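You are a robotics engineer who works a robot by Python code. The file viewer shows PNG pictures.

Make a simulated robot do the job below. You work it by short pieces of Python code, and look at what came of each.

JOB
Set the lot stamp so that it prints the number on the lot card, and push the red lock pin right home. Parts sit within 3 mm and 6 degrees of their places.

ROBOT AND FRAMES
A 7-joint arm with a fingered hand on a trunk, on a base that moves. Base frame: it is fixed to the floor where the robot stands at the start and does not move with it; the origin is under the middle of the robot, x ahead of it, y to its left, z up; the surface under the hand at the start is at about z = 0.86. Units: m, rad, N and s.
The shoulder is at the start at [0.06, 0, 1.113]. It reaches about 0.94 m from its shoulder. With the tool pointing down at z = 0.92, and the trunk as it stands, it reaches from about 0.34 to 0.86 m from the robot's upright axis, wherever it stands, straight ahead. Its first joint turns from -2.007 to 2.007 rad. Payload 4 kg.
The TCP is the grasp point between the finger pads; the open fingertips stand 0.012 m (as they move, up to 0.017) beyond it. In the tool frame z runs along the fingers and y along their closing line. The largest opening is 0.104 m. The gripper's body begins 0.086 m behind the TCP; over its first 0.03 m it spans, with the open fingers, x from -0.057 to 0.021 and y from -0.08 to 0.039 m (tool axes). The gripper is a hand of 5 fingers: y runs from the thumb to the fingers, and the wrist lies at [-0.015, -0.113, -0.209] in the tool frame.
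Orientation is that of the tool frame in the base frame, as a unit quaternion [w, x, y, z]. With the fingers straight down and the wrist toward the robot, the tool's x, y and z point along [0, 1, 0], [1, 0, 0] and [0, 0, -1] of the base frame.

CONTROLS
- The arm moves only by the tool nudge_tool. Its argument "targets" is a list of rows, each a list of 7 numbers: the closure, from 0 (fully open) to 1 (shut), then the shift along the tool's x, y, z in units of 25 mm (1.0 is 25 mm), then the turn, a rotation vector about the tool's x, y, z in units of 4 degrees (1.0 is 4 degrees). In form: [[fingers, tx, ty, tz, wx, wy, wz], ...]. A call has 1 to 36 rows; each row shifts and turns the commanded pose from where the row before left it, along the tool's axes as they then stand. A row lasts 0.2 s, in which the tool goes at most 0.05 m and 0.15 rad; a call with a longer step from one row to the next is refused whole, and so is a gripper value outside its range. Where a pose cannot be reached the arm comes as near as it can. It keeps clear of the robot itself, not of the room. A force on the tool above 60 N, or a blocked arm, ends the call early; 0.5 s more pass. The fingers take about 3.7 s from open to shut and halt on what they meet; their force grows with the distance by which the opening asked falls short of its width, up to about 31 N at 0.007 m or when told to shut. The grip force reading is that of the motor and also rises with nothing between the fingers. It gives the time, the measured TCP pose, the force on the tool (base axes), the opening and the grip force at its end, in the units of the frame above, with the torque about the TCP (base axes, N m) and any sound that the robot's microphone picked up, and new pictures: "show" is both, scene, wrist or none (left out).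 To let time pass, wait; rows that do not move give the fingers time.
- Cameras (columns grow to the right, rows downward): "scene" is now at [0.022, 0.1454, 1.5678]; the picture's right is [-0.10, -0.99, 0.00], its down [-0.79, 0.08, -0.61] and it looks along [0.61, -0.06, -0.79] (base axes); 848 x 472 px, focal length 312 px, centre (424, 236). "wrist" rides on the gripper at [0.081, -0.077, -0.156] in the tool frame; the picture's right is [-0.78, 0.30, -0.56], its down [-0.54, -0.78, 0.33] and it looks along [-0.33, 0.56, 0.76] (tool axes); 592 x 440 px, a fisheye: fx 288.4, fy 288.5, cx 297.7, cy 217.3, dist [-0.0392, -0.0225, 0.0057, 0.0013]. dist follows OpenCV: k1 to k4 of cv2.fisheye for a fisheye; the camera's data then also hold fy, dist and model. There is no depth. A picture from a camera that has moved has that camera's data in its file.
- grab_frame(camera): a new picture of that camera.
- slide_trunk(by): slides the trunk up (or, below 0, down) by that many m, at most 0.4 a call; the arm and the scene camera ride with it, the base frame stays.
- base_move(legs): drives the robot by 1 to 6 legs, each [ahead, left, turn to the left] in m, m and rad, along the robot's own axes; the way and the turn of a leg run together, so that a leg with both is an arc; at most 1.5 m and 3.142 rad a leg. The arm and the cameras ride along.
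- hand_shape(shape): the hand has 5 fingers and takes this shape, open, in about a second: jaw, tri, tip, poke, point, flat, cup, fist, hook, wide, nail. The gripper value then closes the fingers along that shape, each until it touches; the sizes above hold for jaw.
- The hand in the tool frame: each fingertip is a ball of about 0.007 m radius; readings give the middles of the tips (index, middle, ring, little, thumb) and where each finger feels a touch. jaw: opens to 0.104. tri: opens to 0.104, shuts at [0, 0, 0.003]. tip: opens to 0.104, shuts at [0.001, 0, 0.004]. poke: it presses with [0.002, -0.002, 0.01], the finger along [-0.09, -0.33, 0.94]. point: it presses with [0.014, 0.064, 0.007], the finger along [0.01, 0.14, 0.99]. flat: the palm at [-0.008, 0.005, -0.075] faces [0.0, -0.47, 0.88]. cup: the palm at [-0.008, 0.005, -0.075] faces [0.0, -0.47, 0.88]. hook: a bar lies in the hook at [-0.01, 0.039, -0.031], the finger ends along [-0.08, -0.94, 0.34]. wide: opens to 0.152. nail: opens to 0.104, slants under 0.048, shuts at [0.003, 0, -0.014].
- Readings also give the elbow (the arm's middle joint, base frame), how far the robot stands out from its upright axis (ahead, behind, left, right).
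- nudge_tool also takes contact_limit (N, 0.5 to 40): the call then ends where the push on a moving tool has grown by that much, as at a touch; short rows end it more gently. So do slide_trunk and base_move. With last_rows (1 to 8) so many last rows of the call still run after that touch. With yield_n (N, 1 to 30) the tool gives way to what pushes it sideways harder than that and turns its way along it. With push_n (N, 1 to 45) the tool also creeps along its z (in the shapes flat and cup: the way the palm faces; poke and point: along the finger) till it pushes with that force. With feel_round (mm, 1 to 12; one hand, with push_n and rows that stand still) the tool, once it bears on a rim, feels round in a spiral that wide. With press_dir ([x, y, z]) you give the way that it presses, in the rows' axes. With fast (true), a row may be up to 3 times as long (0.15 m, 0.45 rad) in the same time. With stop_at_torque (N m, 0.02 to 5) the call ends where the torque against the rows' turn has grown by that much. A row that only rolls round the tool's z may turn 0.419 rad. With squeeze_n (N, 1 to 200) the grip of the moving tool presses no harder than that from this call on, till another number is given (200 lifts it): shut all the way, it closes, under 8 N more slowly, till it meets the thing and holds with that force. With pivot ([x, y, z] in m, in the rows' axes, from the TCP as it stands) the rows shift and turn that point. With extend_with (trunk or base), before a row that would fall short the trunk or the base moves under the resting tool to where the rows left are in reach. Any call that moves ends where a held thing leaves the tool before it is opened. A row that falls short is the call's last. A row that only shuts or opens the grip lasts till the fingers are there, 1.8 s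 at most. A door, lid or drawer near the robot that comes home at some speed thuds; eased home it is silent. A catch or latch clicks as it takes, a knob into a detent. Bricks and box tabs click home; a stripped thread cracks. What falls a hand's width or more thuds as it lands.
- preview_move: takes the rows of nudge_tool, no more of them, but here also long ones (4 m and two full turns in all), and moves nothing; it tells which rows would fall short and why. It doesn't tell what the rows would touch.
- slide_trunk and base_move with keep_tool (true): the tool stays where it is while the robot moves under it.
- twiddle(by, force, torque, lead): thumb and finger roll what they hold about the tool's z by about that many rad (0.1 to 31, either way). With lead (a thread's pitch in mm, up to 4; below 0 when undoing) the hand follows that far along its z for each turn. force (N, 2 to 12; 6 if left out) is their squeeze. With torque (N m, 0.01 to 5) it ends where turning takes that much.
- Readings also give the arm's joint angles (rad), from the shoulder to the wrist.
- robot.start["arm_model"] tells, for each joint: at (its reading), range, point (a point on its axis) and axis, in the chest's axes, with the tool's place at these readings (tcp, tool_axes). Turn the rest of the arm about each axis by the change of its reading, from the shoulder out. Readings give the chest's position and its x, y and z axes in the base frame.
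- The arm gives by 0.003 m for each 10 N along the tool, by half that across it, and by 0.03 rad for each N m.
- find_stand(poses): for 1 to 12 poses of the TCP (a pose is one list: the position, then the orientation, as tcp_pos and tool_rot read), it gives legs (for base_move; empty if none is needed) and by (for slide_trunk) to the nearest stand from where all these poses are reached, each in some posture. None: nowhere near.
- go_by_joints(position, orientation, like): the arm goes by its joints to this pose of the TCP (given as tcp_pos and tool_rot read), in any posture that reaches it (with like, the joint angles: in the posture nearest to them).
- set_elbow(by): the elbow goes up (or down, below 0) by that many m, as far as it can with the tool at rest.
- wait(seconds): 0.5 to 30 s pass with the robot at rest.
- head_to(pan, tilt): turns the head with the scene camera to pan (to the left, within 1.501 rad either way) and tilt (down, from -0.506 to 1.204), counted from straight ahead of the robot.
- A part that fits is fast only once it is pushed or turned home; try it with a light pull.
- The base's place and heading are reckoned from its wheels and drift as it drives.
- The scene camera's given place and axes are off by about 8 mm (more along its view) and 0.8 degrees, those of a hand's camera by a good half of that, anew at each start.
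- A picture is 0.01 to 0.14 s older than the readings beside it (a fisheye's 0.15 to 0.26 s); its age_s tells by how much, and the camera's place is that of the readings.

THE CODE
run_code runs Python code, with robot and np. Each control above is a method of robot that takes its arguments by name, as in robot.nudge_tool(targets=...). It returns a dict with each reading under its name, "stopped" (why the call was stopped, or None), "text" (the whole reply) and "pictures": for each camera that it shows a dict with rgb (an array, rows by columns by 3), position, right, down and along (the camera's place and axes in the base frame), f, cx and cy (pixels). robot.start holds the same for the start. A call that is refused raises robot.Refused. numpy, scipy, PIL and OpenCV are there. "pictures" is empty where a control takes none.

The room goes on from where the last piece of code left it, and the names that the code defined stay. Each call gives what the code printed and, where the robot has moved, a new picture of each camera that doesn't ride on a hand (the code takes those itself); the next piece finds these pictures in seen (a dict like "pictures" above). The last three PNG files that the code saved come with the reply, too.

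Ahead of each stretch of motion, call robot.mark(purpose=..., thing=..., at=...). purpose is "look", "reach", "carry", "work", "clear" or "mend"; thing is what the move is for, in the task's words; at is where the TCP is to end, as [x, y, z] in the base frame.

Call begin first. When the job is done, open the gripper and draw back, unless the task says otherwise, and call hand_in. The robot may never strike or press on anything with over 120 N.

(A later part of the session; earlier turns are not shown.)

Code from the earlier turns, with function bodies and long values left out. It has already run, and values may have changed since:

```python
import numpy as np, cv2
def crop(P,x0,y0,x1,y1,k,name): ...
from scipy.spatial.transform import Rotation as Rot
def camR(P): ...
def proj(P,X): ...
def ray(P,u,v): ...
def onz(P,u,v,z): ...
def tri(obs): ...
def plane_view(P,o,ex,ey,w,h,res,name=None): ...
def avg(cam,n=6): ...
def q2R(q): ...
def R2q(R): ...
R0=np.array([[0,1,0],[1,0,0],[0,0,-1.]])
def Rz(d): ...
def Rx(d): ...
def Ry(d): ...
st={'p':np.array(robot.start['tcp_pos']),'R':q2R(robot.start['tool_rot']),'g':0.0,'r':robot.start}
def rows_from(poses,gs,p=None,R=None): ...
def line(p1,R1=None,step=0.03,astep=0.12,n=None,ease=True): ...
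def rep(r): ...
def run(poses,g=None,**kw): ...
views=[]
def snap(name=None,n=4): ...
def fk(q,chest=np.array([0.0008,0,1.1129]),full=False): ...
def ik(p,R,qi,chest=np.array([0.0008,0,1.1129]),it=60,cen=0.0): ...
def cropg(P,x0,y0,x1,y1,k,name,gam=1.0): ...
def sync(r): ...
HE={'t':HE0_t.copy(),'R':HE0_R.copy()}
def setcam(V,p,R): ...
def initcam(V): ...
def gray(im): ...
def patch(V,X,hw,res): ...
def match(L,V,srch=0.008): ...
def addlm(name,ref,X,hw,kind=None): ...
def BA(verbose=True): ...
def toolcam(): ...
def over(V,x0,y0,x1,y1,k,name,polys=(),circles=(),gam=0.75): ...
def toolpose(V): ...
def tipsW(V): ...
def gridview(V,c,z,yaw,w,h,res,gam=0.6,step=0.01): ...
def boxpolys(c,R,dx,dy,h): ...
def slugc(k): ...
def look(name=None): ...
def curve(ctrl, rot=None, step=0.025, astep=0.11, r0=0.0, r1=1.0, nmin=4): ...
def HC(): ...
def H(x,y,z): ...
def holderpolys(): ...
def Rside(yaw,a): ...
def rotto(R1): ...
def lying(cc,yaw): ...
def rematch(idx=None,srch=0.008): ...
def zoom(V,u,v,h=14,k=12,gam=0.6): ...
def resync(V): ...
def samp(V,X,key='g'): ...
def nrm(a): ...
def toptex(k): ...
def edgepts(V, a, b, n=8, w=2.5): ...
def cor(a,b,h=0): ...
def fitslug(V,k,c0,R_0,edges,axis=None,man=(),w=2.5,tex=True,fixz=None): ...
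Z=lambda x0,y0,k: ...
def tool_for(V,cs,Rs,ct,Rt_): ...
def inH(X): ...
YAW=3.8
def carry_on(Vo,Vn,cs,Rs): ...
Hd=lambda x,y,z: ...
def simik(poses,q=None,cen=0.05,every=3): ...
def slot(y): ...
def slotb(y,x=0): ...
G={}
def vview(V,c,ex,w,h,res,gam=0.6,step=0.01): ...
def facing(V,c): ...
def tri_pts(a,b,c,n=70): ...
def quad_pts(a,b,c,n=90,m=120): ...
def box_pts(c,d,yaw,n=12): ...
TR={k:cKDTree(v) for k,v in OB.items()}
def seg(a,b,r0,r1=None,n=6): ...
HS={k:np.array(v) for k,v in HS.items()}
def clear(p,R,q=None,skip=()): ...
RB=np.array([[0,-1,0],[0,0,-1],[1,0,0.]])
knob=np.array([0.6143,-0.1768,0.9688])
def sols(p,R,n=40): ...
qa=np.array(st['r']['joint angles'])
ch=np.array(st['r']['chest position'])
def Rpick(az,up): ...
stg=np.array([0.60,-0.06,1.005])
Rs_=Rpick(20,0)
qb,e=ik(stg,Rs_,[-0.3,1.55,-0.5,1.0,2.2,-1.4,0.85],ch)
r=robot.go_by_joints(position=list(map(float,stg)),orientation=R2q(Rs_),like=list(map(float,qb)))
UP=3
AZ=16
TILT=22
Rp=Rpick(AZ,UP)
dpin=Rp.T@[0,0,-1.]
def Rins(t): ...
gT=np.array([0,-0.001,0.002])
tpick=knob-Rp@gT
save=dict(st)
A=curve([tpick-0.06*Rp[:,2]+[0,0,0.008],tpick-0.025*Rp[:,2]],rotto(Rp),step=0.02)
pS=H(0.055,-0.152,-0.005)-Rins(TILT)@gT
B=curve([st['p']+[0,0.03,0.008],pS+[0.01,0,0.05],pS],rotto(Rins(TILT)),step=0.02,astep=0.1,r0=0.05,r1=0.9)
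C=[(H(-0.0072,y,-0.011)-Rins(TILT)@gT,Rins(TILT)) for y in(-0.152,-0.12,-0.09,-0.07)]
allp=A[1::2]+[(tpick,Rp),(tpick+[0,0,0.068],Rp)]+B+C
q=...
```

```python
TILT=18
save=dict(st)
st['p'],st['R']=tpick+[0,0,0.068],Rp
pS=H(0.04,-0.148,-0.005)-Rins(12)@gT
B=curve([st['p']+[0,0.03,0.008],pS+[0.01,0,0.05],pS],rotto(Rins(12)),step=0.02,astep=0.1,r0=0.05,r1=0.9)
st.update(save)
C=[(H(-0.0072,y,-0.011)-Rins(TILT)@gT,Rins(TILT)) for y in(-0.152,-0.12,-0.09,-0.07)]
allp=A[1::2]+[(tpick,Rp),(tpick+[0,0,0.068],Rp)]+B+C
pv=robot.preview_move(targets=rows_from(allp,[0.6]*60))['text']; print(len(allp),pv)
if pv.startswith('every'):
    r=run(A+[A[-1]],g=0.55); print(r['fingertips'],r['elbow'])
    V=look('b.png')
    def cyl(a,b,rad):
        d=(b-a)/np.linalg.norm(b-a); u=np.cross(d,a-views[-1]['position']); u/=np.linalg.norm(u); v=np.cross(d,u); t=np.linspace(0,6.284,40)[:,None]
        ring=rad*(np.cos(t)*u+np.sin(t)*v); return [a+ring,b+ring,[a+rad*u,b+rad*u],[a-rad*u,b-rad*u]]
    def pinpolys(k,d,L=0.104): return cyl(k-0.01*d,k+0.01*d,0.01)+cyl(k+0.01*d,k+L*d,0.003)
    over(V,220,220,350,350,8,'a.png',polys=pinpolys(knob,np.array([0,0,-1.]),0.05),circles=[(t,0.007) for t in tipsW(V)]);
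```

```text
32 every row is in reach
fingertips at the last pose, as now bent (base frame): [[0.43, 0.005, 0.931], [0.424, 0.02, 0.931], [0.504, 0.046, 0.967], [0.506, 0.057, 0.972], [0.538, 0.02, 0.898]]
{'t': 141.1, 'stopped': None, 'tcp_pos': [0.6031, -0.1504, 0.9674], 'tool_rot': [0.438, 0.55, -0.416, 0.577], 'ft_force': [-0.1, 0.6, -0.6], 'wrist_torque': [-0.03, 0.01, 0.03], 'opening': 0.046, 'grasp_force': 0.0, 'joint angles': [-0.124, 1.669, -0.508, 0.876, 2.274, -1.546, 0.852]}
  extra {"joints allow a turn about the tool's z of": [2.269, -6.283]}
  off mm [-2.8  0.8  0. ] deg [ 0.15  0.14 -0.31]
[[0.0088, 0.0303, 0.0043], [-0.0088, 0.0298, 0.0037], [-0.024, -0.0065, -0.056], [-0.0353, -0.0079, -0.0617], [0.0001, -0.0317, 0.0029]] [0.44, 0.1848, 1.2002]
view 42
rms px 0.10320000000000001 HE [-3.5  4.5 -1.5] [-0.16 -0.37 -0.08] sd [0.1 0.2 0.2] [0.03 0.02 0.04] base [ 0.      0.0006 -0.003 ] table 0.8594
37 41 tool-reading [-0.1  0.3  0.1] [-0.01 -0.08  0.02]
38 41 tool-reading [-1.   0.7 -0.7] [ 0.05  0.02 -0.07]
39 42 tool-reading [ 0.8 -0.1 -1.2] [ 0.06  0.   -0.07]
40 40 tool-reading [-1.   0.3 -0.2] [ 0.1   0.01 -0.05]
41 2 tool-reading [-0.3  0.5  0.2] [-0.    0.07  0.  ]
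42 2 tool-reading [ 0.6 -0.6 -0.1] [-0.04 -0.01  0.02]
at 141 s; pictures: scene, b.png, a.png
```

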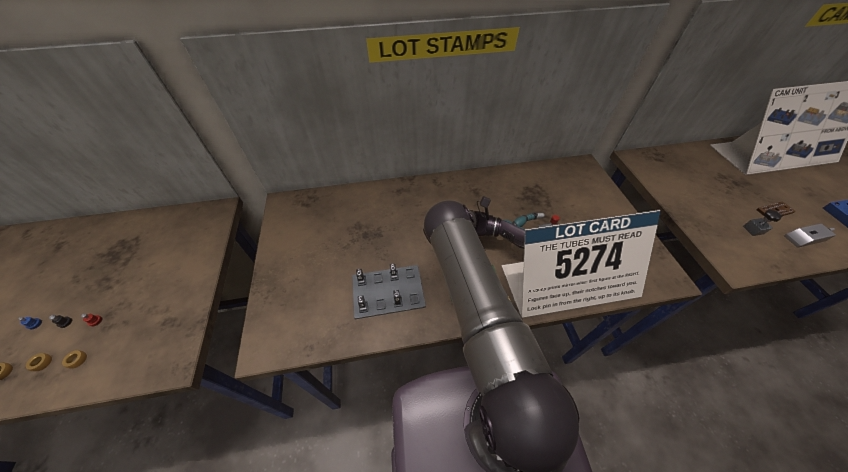

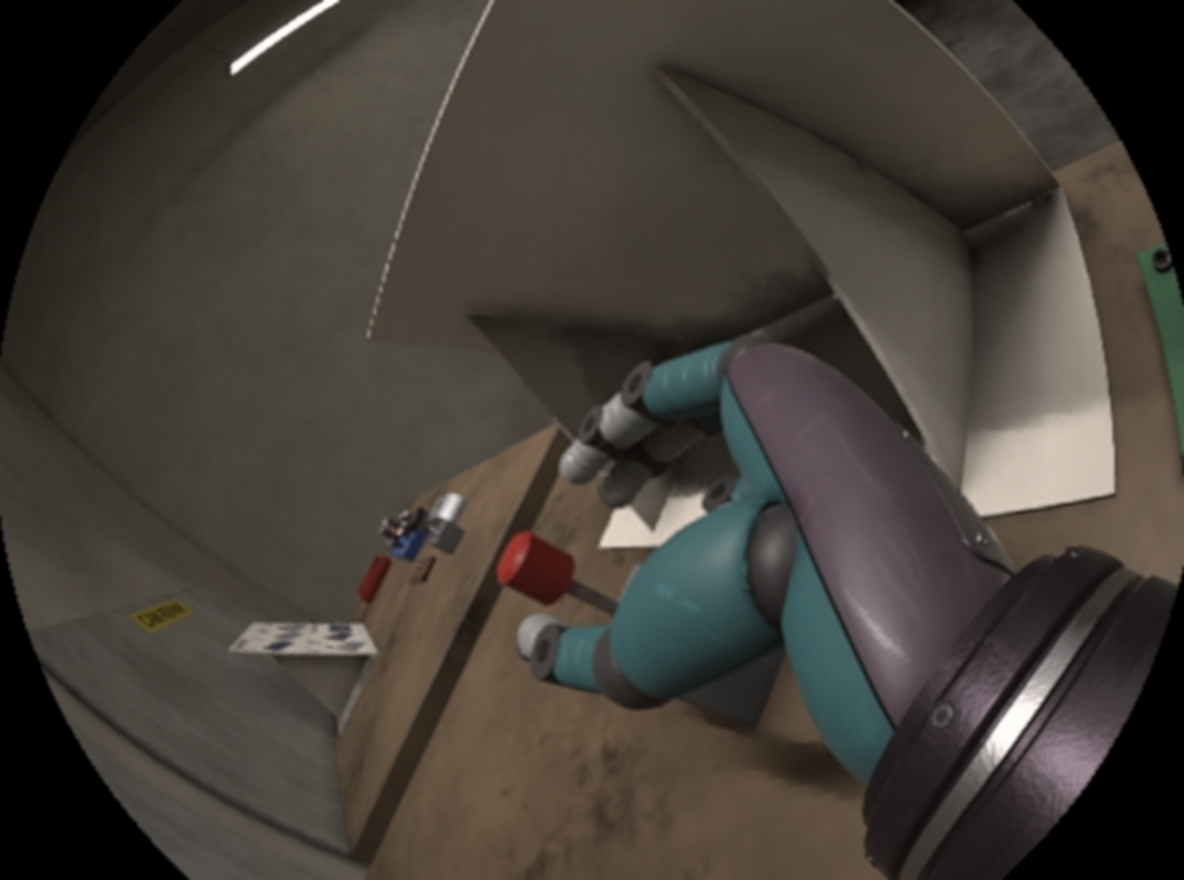

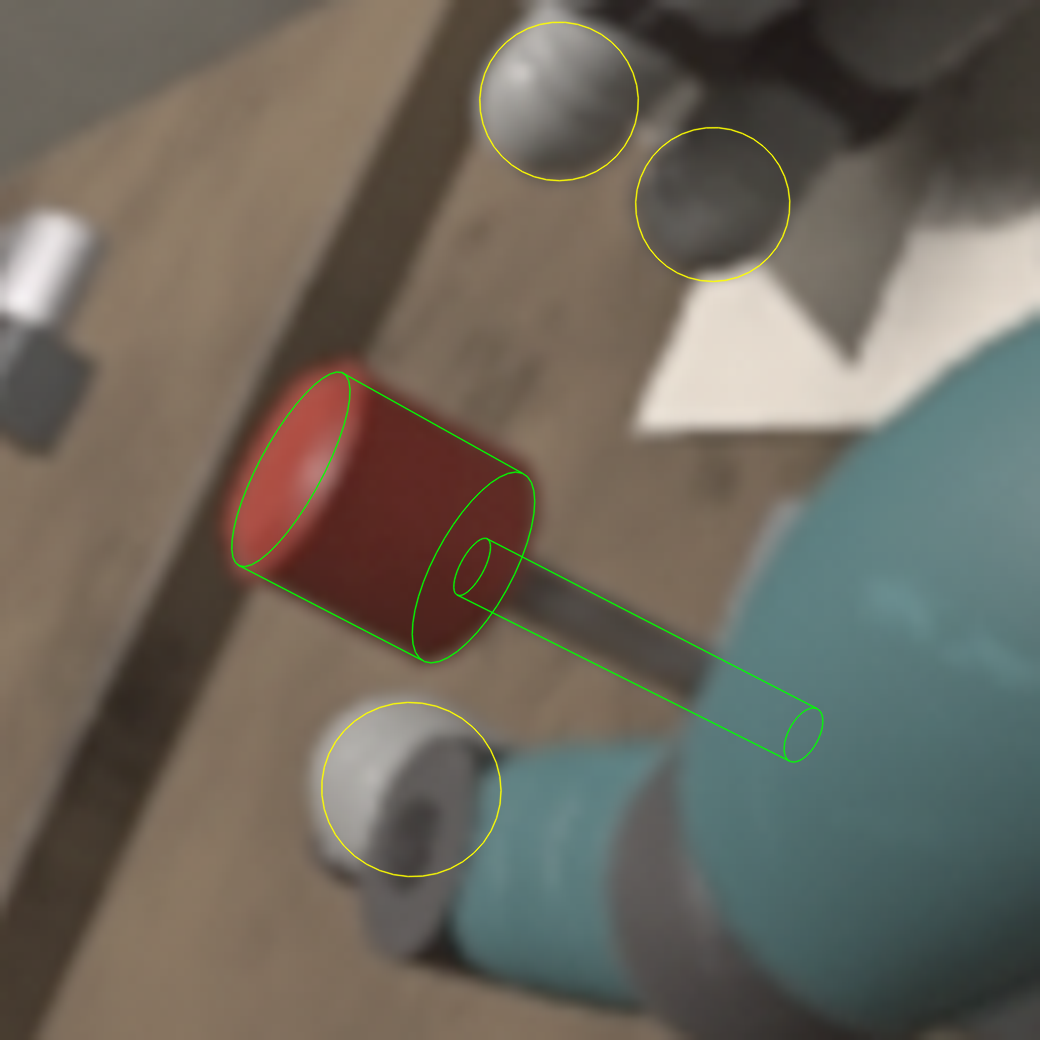

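```python
resync(V); gT=np.array([0,-0.0012,0.0025]); tpick=knob-Rp@gT
r=run(line(tpick,Rp,n=5)+[(tpick,Rp)]*2,g=0.68); print(r['fingertips'])
V=look(); p,Rt=toolpose(V); print('knob in tool',(Rt.T@(knob-p)*1000).round(1))
over(V,220,220,350,350,8,'a.png',polys=pinpolys(knob,np.array([0,0,-1.]),0.05),circles=[(t,0.007) for t in tipsW(V)]);
```

```text
{'t': 142.5, 'stopped': None, 'tcp_pos': [0.6142, -0.1756, 0.97], 'tool_rot': [0.436, 0.549, -0.415, 0.58], 'ft_force': [0.6, 0.1, 0.5], 'wrist_torque': [0.0, 0.01, 0.01], 'opening': 0.0332, 'grasp_force': 0.1, 'joint angles': [-0.072, 1.691, -0.52, 0.81, 2.25, -1.532, 0.824]}
  extra {'mean force': [0.22, 0.02, -0.12], "joints allow a turn about the tool's z of": [2.269, -6.283]}
  off mm [ 1.7 -0.9  1.3] deg [ 0.01 -0.16 -0.01]
[[0.0091, 0.0242, 0.0041], [-0.0086, 0.0237, 0.004], [-0.0252, -0.0071, -0.0547], [-0.0368, -0.0078, -0.062], [0.0005, -0.0247, 0.0029]]
view 43
rms px 0.10320000000000001 HE [-3.5  4.5 -1.5] [-0.16 -0.37 -0.08] sd [0.1 0.2 0.2] [0.03 0.02 0.04] base [ 0.      0.0006 -0.003 ] table 0.8594
38 41 tool-reading [-1.   0.7 -0.7] [ 0.05  0.02 -0.07]
39 42 tool-reading [ 0.8 -0.1 -1.2] [ 0.06  0.   -0.07]
40 40 tool-reading [-1.   0.3 -0.2] [ 0.1   0.01 -0.05]
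41 2 tool-reading [-0.3  0.5  0.2] [-0.    0.07  0.  ]
42 2 tool-reading [ 0.6 -0.6 -0.1] [-0.04 -0.01  0.02]
43 0 tool-reading [ 0. -0. -0.] [ 0. -0.  0.]
knob in tool [-1.3  0.2  1.1]
at 143 s; pictures: scene, a.png
```

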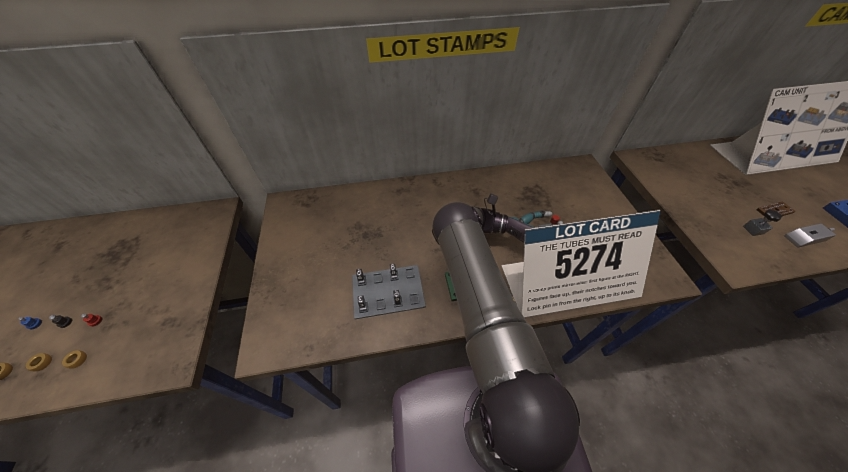

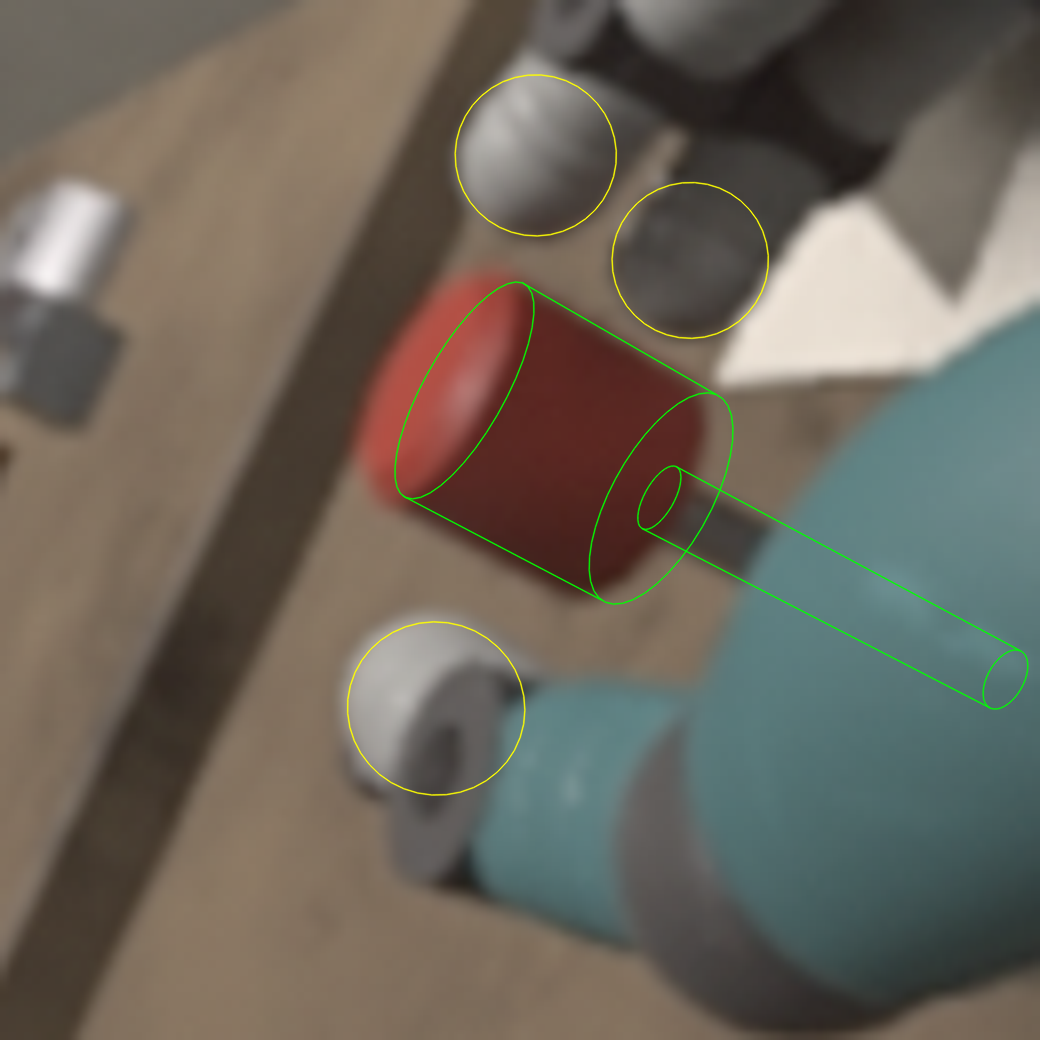

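```python
r=run([(st['p'],st['R'])]*10,g=1.0,squeeze_n=6); print(r['fingertips'])
V=snap(); initcam(V); p,Rt=toolpose(V)
kT=np.array([0.0009,0.0006,0.0025])
over(V,220,220,350,350,8,'a.png',polys=pinpolys(p+Rt@kT,np.array([0,0,-1.]),0.05),circles=[(t,0.007) for t in tipsW(V)]);
```

```text
{'t': 146.1, 'stopped': None, 'tcp_pos': [0.6141, -0.1755, 0.9704], 'tool_rot': [0.435, 0.549, -0.414, 0.581], 'ft_force': [0.0, -1.2, 0.5], 'wrist_torque': [-0.01, 0.02, -0.04], 'opening': 0.019, 'grasp_force': 5.9, 'joint angles': [-0.073, 1.691, -0.52, 0.812, 2.25, -1.532, 0.826]}
  extra {'mean force': [-0.1, -0.12, 0.41], 'touch': [[0.0071, 0.0094, 0.004], [-0.0094, 0.01, 0.0036], None, None, [-0.0004, -0.0119, 0.0032]], "joints allow a turn about the tool's z of": [2.269, -6.283]}
  off mm [ 1.6 -0.8  1.7] deg [-0.04 -0.22  0.17]
[[0.0088, 0.0151, 0.0045], [-0.0087, 0.0142, 0.0035], [-0.0248, -0.0046, -0.0656], [-0.0372, -0.0053, -0.0709], [0.0002, -0.0184, 0.0029]]
view 44
at 146 s; pictures: scene, a.png
```

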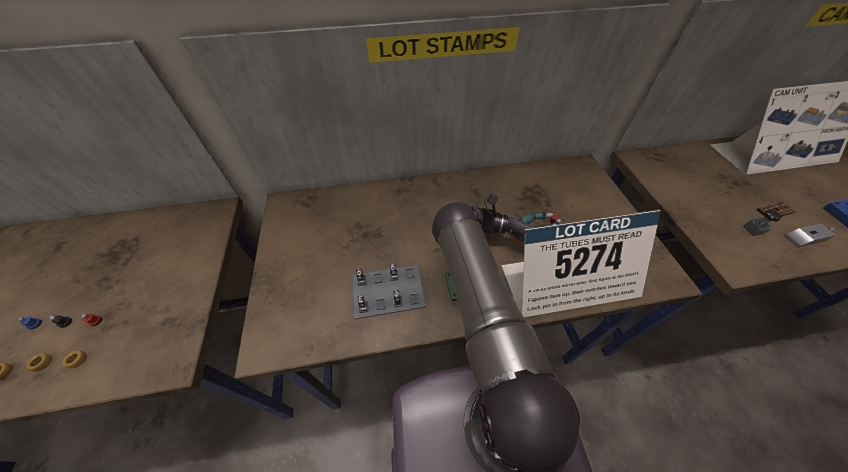

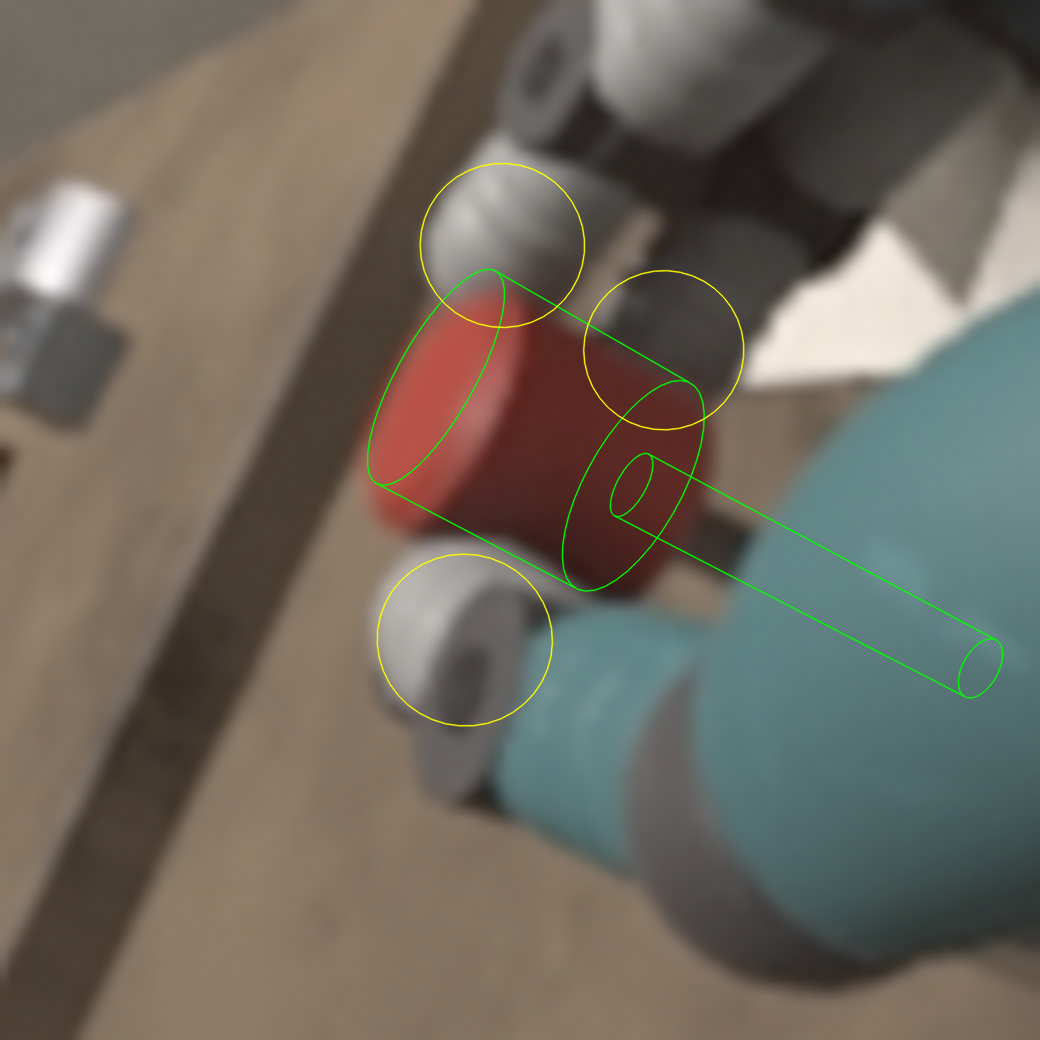

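```python
robot.mark(purpose='carry',thing='red lock pin',at=list(map(float,H(-0.0072,-0.15,-0.008))))
p=st['p']+Rp@[0,0.0012,0]
r=run([(p+[0,0,d],Rp) for d in(0.002,0.006,0.011,0.016,0.021,0.026,0.031,0.036,0.041,0.045)],contact_limit=5); print(r['fingertips'])
Va=snap(); initcam(Va)
kT=np.array([0.0005,-0.0015,0.0025])
def showpin(V,name=None,L=0.104):
    p,Rt=toolpose(V); return over(V,250,240,420,380,8 if name else 5,name,polys=pinpolys(p+Rt@kT,Rt@dpin,L))
showpin(Va,'a.png')
if not r['stopped']:
    r=run([(p+[0,0,d],Rp) for d in(0.049,0.055,0.061,0.066,0.069)]); print(r['fingertips'])
    V=snap(); initcam(V); showpin(V,'b.png')
```

```text
{'t': 148.6, 'stopped': None, 'tcp_pos': [0.6122, -0.1745, 1.0133], 'tool_rot': [0.435, 0.549, -0.414, 0.581], 'ft_force': [0.2, -0.2, -0.8], 'wrist_torque': [0.03, -0.01, -0.02], 'opening': 0.0179, 'grasp_force': 5.9, 'joint angles': [-0.112, 1.567, -0.545, 0.953, 2.244, -1.491, 0.812]}
  extra {'touch': [[0.0086, 0.0103, 0.0043], [-0.0095, 0.0101, 0.0044], None, None, [0.0006, -0.0119, 0.0035]], "joints allow a turn about the tool's z of": [2.269, -6.283]}
  off mm [ 0.9  0.6 -0.4] deg [-0.04 -0.22  0.17]
[[0.0073, 0.0152, 0.0037], [-0.0087, 0.0142, 0.0035], [-0.024, -0.0042, -0.0652], [-0.0372, -0.0053, -0.0709], [-0.0003, -0.0175, 0.0031]]
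view 45
{'t': 150.1, 'stopped': None, 'tcp_pos': [0.6117, -0.1756, 1.0374], 'tool_rot': [0.435, 0.549, -0.414, 0.581], 'ft_force': [-0.2, 0.0, -0.3], 'wrist_torque': [0.04, -0.03, -0.02], 'opening': 0.0179, 'grasp_force': 5.9, 'joint angles': [-0.122, 1.506, -0.548, 1.009, 2.229, -1.48, 0.803]}
  extra {'touch': [[0.0084, 0.0098, 0.0042], [-0.0095, 0.0104, 0.0037], None, None, [-0.0001, -0.012, 0.0034]], "joints allow a turn about the tool's z of": [2.269, -6.283]}
  off mm [ 0.4 -0.5 -0.3] deg [-0.04 -0.22  0.17]
[[0.0073, 0.0152, 0.0037], [-0.0087, 0.0142, 0.0035], [-0.024, -0.0042, -0.0652], [-0.0372, -0.0053, -0.0709], [-0.0003, -0.0175, 0.0031]]
view 46
at 150 s; pictures: scene, a.png, b.png
```

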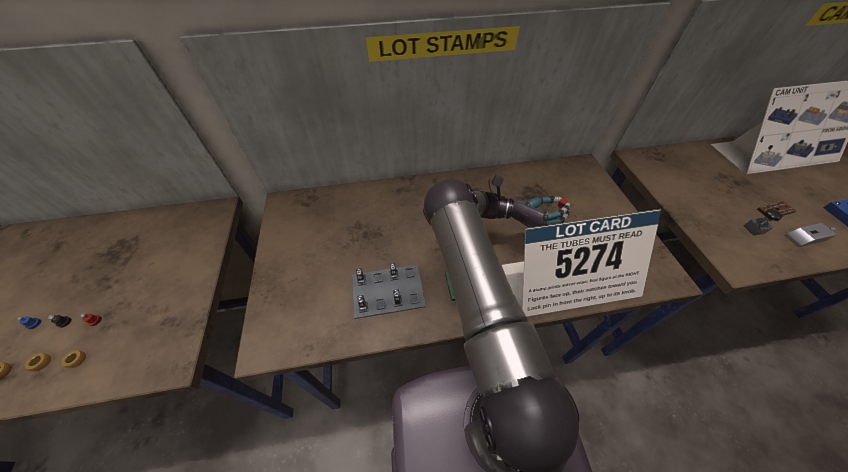

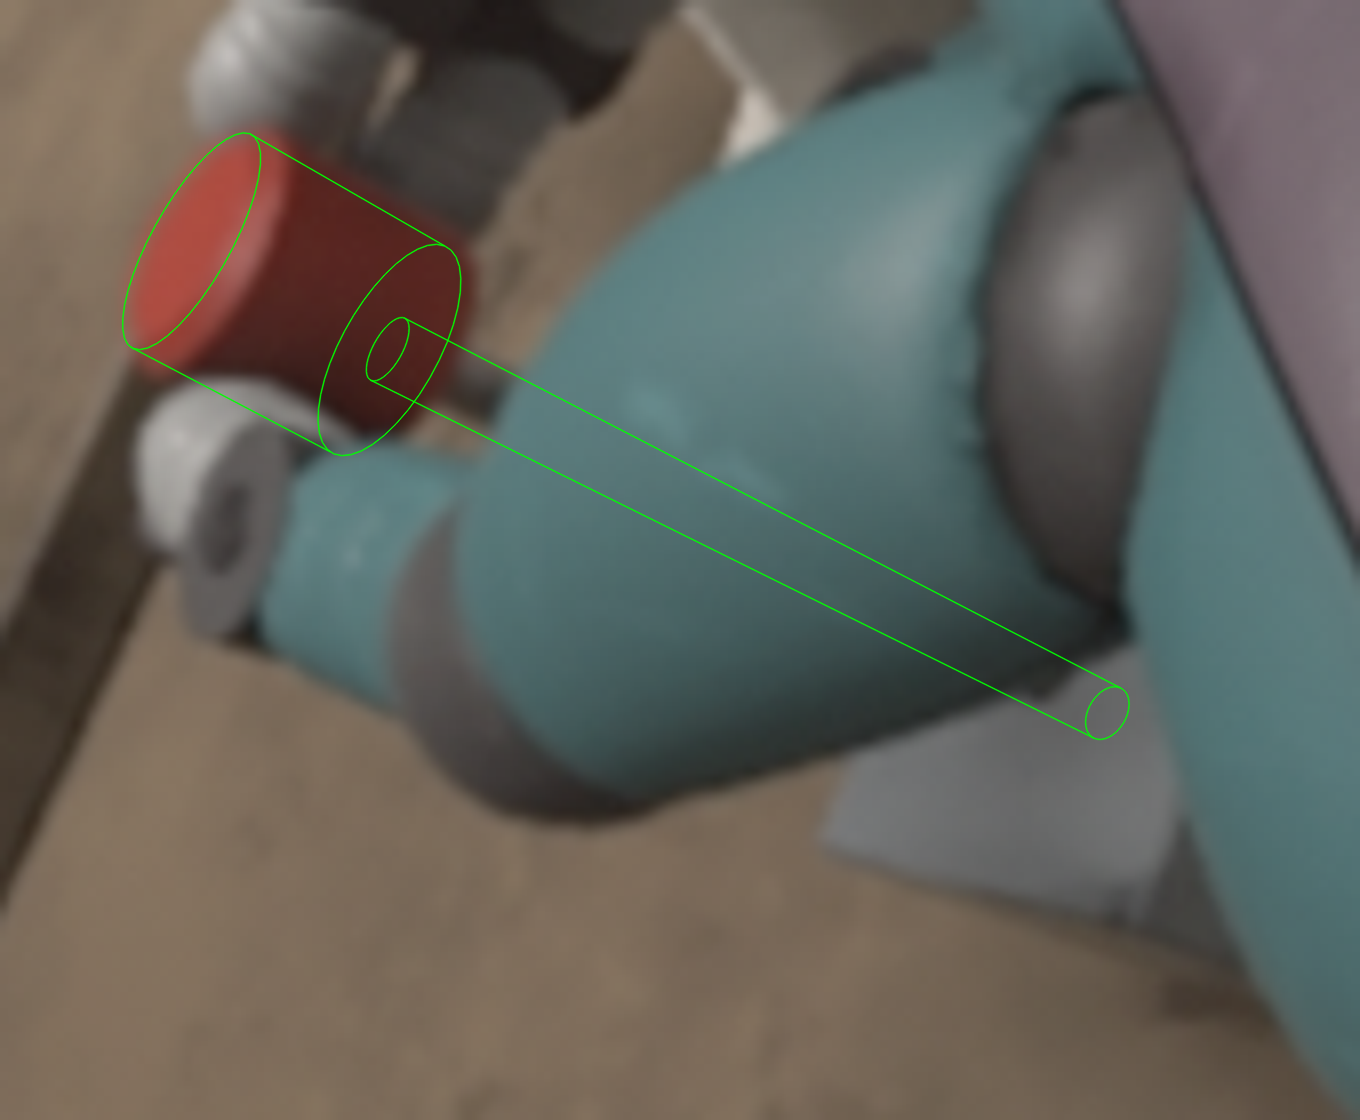

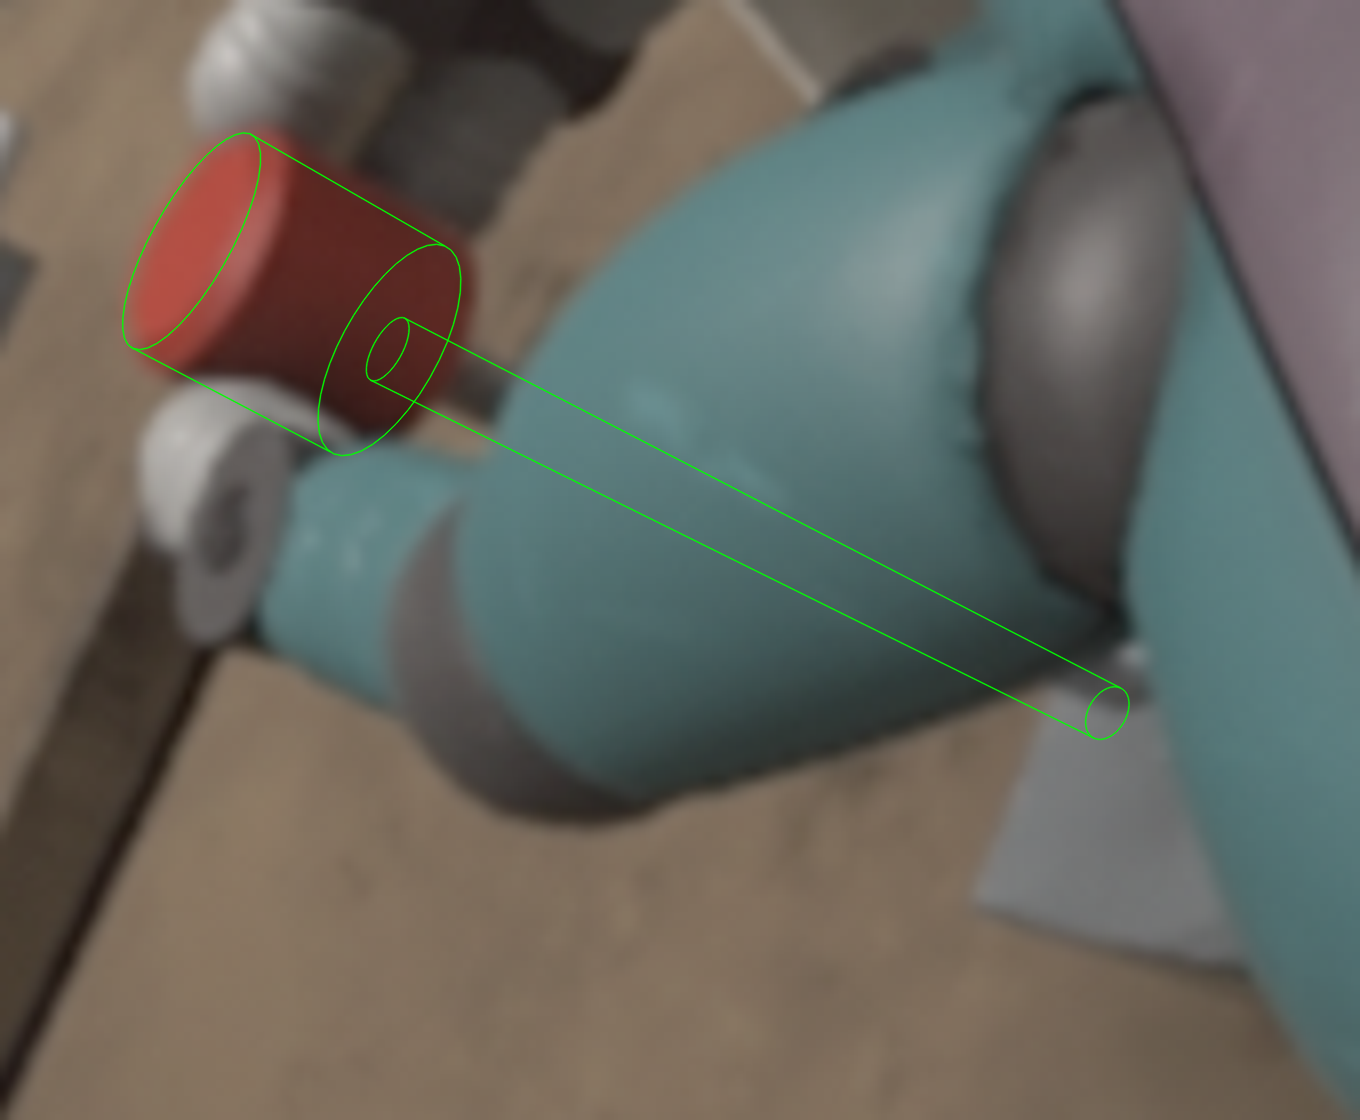

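```python
I=toolcam(); L=0.108
def tip_from_px(u,v,L):
    d=ray(I,u,v); o=HE['t']-kT; b=d@o; t=-b+np.sqrt(b*b-(o@o-L*L)); return HE['t']+t*d
tipT=tip_from_px(*Z(250,240,8)(1130,690),L); print(tipT.round(4),(kT+dpin*L).round(4))
p45,R45=toolpose(views[45]); print('hole in tool',(R45.T@(G['hole']-p45)).round(4))
def pose_for_tip(tipH,tilt,pitch=0,yaw=0):
    d=(tipT-kT)/np.linalg.norm(tipT-kT); Rb_=Rz(180)@R0
    a=Rb_@d; ax=np.cross(a,[0,1,0]); Ra=Rot.from_rotvec(ax/np.linalg.norm(ax)*np.arcsin(np.linalg.norm(ax))).as_matrix()@Rb_
    R=Rz(YAW+yaw)@Rx(-pitch)@Ry(tilt)@Ra
    return H(*tipH)-R@tipT,R
pS,RS=pose_for_tip((0.04,-0.046,-0.008),12,12)
B=curve([st['p']+[0,0.03,0.01],pS+[0.01,0,0.045],pS],rotto(RS),step=0.016,astep=0.09,r0=0.05,r1=0.9)
C=[pose_for_tip(*a) for a in(((0.02,-0.049,-0.011),14,12),((-0.0072,-0.049,-0.011),18,12),((-0.0072,-0.043,-0.011),18,0),((-0.0072,0,-0.011),18,0),((-0.0072,0.03,-0.011),18,0))]
pv=robot.preview_move(targets=rows_from(B+C,[1]*60))['text']; print(len(B),pv)
HS['pin']=np.array(seg(kT+(tipT-kT)*0.1,kT+(tipT-kT)*0.973,.003,n=14)+seg(kT-dpin*0.001,kT+dpin*0.001,.0105,n=2))
q=np.array(r['joint angles'])
for i,(a,b) in enumerate(B[1::3]+[B[-1]]+C):
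    q,e=ik(a,b,q,ch,it=30); pts=fk(q,ch,True)[2]; s=np.array(seg(pts[3],pts[5],.06,.045,12))
    print(i,a.round(3),q.round(2),round(e,4),clear(a,b,q),round(1000*(TR['board'].query(s[:,:3])[0]-s[:,3]).min()))
```

```text
[-0.1073  0.0025 -0.0022] [-0.1074 -0.0015 -0.0032]
hole in tool [-0.0936 -0.0009 -0.0025]
22 every row is in reach
fingertips at the last pose, as now bent (base frame): [[0.468, -0.001, 0.919], [0.467, 0.016, 0.918], [0.506, 0.037, 0.977], [0.508, 0.05, 0.982], [0.499, 0.008, 0.91]]
0 [ 0.61  -0.164  1.04 ] [-0.14  1.49 -0.54  1.02  2.24 -1.5   0.8 ] 0.0 [(14, 'pin', 'block'), (60, 'fing', 'board'), (62, 'curl', 'rib')] 107
1 [ 0.601 -0.139  1.037] [-0.14  1.37 -0.44  1.09  2.32 -1.49  0.65] 0.0 [(34, 'pin', 'block'), (51, 'fing', 'board'), (54, 'palm', 'board')] 128
2 [ 0.591 -0.121  1.029] [-0.1   1.27 -0.35  1.1   2.41 -1.51  0.48] 0.0 [(45, 'fing', 'board'), (47, 'palm', 'board'), (59, 'curl', 'board')] 140
3 [ 0.579 -0.105  1.019] [-0.03  1.21 -0.25  1.09  2.52 -1.56  0.31] 0.0 [(40, 'fing', 'board'), (42, 'palm', 'board'), (49, 'curl', 'board')] 145
4 [ 0.565 -0.089  1.006] [ 0.06  1.18 -0.16  1.06  2.63 -1.62  0.15] 0.0 [(34, 'fing', 'board'), (38, 'palm', 'board'), (42, 'curl', 'board')] 143
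5 [ 0.552 -0.074  0.988] [ 0.15  1.2  -0.08  1.    2.74 -1.7   0.  ] 0.0 [(31, 'fing', 'board'), (33, 'palm', 'board'), (38, 'curl', 'board')] 132
6 [ 0.537 -0.063  0.955] [ 0.21  1.25 -0.04  0.99  2.8  -1.71 -0.06] 0.0 [(19, 'pin', 'holder'), (19, 'fing', 'rib'), (32, 'pin', 'rib')] 107
7 [ 0.534 -0.062  0.944] [ 0.21  1.26 -0.04  0.99  2.8  -1.69 -0.05] 0.0 [(15, 'fing', 'rib'), (16, 'pin', 'holder'), (27, 'pin', 'rib')] 100
8 [ 0.515 -0.066  0.941] [ 0.22  1.25 -0.04  1.05  2.79 -1.67 -0.05] 0.0 [(2, 'pin', 'holder'), (7, 'fing', 'rib'), (11, 'pin', 'rib')] 90
9 [ 0.488 -0.068  0.941] [ 0.22  1.25 -0.05  1.11  2.79 -1.69 -0.04] 0.0 [(2, 'pin', 'holder'), (7, 'fing', 'board'), (8, 'fing', 'rib')] 77
10 [ 0.488 -0.065  0.918] [ 0.3   1.3   0.    1.04  2.82 -1.72 -0.21] 0.0 [(-2, 'pin', 'holder'), (6, 'fing', 'rib'), (12, 'pin', 'rib')] 60
11 [ 0.485 -0.022  0.918] [ 0.25  1.27  0.03  1.11  2.86 -1.7  -0.13] 0.0 [(-2, 'pin', 'holder'), (8, 'pin', 'slugs'), (18, 'fing', 'board')] 71
12 [0.483 0.008 0.918] [ 0.23  1.25  0.08  1.16  2.86 -1.69 -0.07] 0.0 [(-1, 'pin', 'holder'), (1, 'curl', 'slugs'), (8, 'pin', 'slugs')] 81
at 150 s; pictures: scene
```

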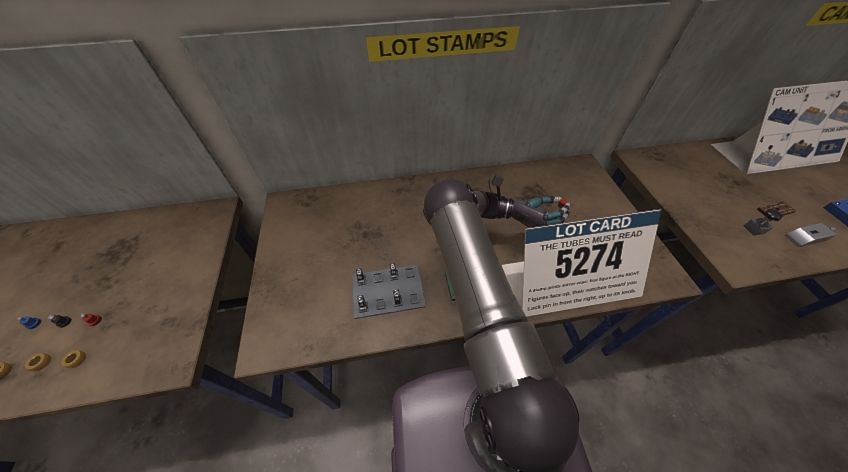

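```python
r=run(B); print(r['fingertips'],r['elbow'])
V=look('b.png'); p,Rt=toolpose(V)
def ring(c,rad): t=np.linspace(0,6.284,30); return [c+Hd(rad*np.cos(a),0,rad*np.sin(a)) for a in t]
def holeW(): return H(-0.0072,-0.047,-0.011)
def ribpoly(): return [[H(.0345,-.174,-.064),H(-.0246,-.175,.1106)]]
def show2(V,name,box=(250,230,440,420),k=7):
    p,Rt=toolpose(V); d=(tipT-kT)/np.linalg.norm(tipT-kT)
    return over(V,*box,k,name,polys=pinpolys(p+Rt@kT,Rt@d,L)+boxpolys(HC(),Rz(YAW),0.043,0.094,0.053)+[ring(holeW(),0.0048)]+ribpoly())
show2(V,'a.png'); print(clear(p,Rt,np.array(r['joint angles'])))
```

```text
{'t': 155.1, 'stopped': None, 'tcp_pos': [0.5344, -0.0624, 0.9427], 'tool_rot': [0.162, 0.702, -0.693, 0.026], 'ft_force': [-0.1, 0.7, -0.4], 'wrist_torque': [0.0, 0.02, -0.02], 'opening': 0.0177, 'grasp_force': 5.8, 'joint angles': [0.325, 1.264, 0.197, 1.004, 2.611, -1.724, 0.052]}
  extra {'touch': [[0.0089, 0.0095, 0.0034], [-0.0089, 0.0105, 0.0041], None, None, [0.0012, -0.0121, 0.0025]], "joints allow a turn about the tool's z of": [3.142, -6.283]}
  off mm [ 0.  -0.2 -0.9] deg [-0.26 -0.19  0.13]
[[0.0094, 0.0149, 0.0043], [-0.0087, 0.0142, 0.0035], [-0.024, -0.0042, -0.0652], [-0.0372, -0.0053, -0.0709], [0.0004, -0.0182, 0.0034]] [0.4116, 0.0367, 1.3394]
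view 47
rms px 0.10320000000000001 HE [-3.5  4.5 -1.5] [-0.16 -0.37 -0.08] sd [0.1 0.2 0.2] [0.03 0.02 0.04] base [ 0.      0.0006 -0.003 ] table 0.8594
42 2 tool-reading [ 0.6 -0.6 -0.1] [-0.04 -0.01  0.02]
43 0 tool-reading [-0.  0.  0.] [-0. -0. -0.]
44 0 tool-reading [ 0. -0. -0.] [-0. -0.  0.]
45 0 tool-reading [-0. -0. -0.] [-0. -0. -0.]
46 0 tool-reading [-0. -0.  0.] [-0.  0. -0.]
47 0 tool-reading [ 0. -0. -0.] [ 0. -0.  0.]
[(15, 'fing', 'rib'), (15, 'pin', 'holder'), (27, 'pin', 'rib')]
at 155 s; pictures: scene, b.png, a.png
```

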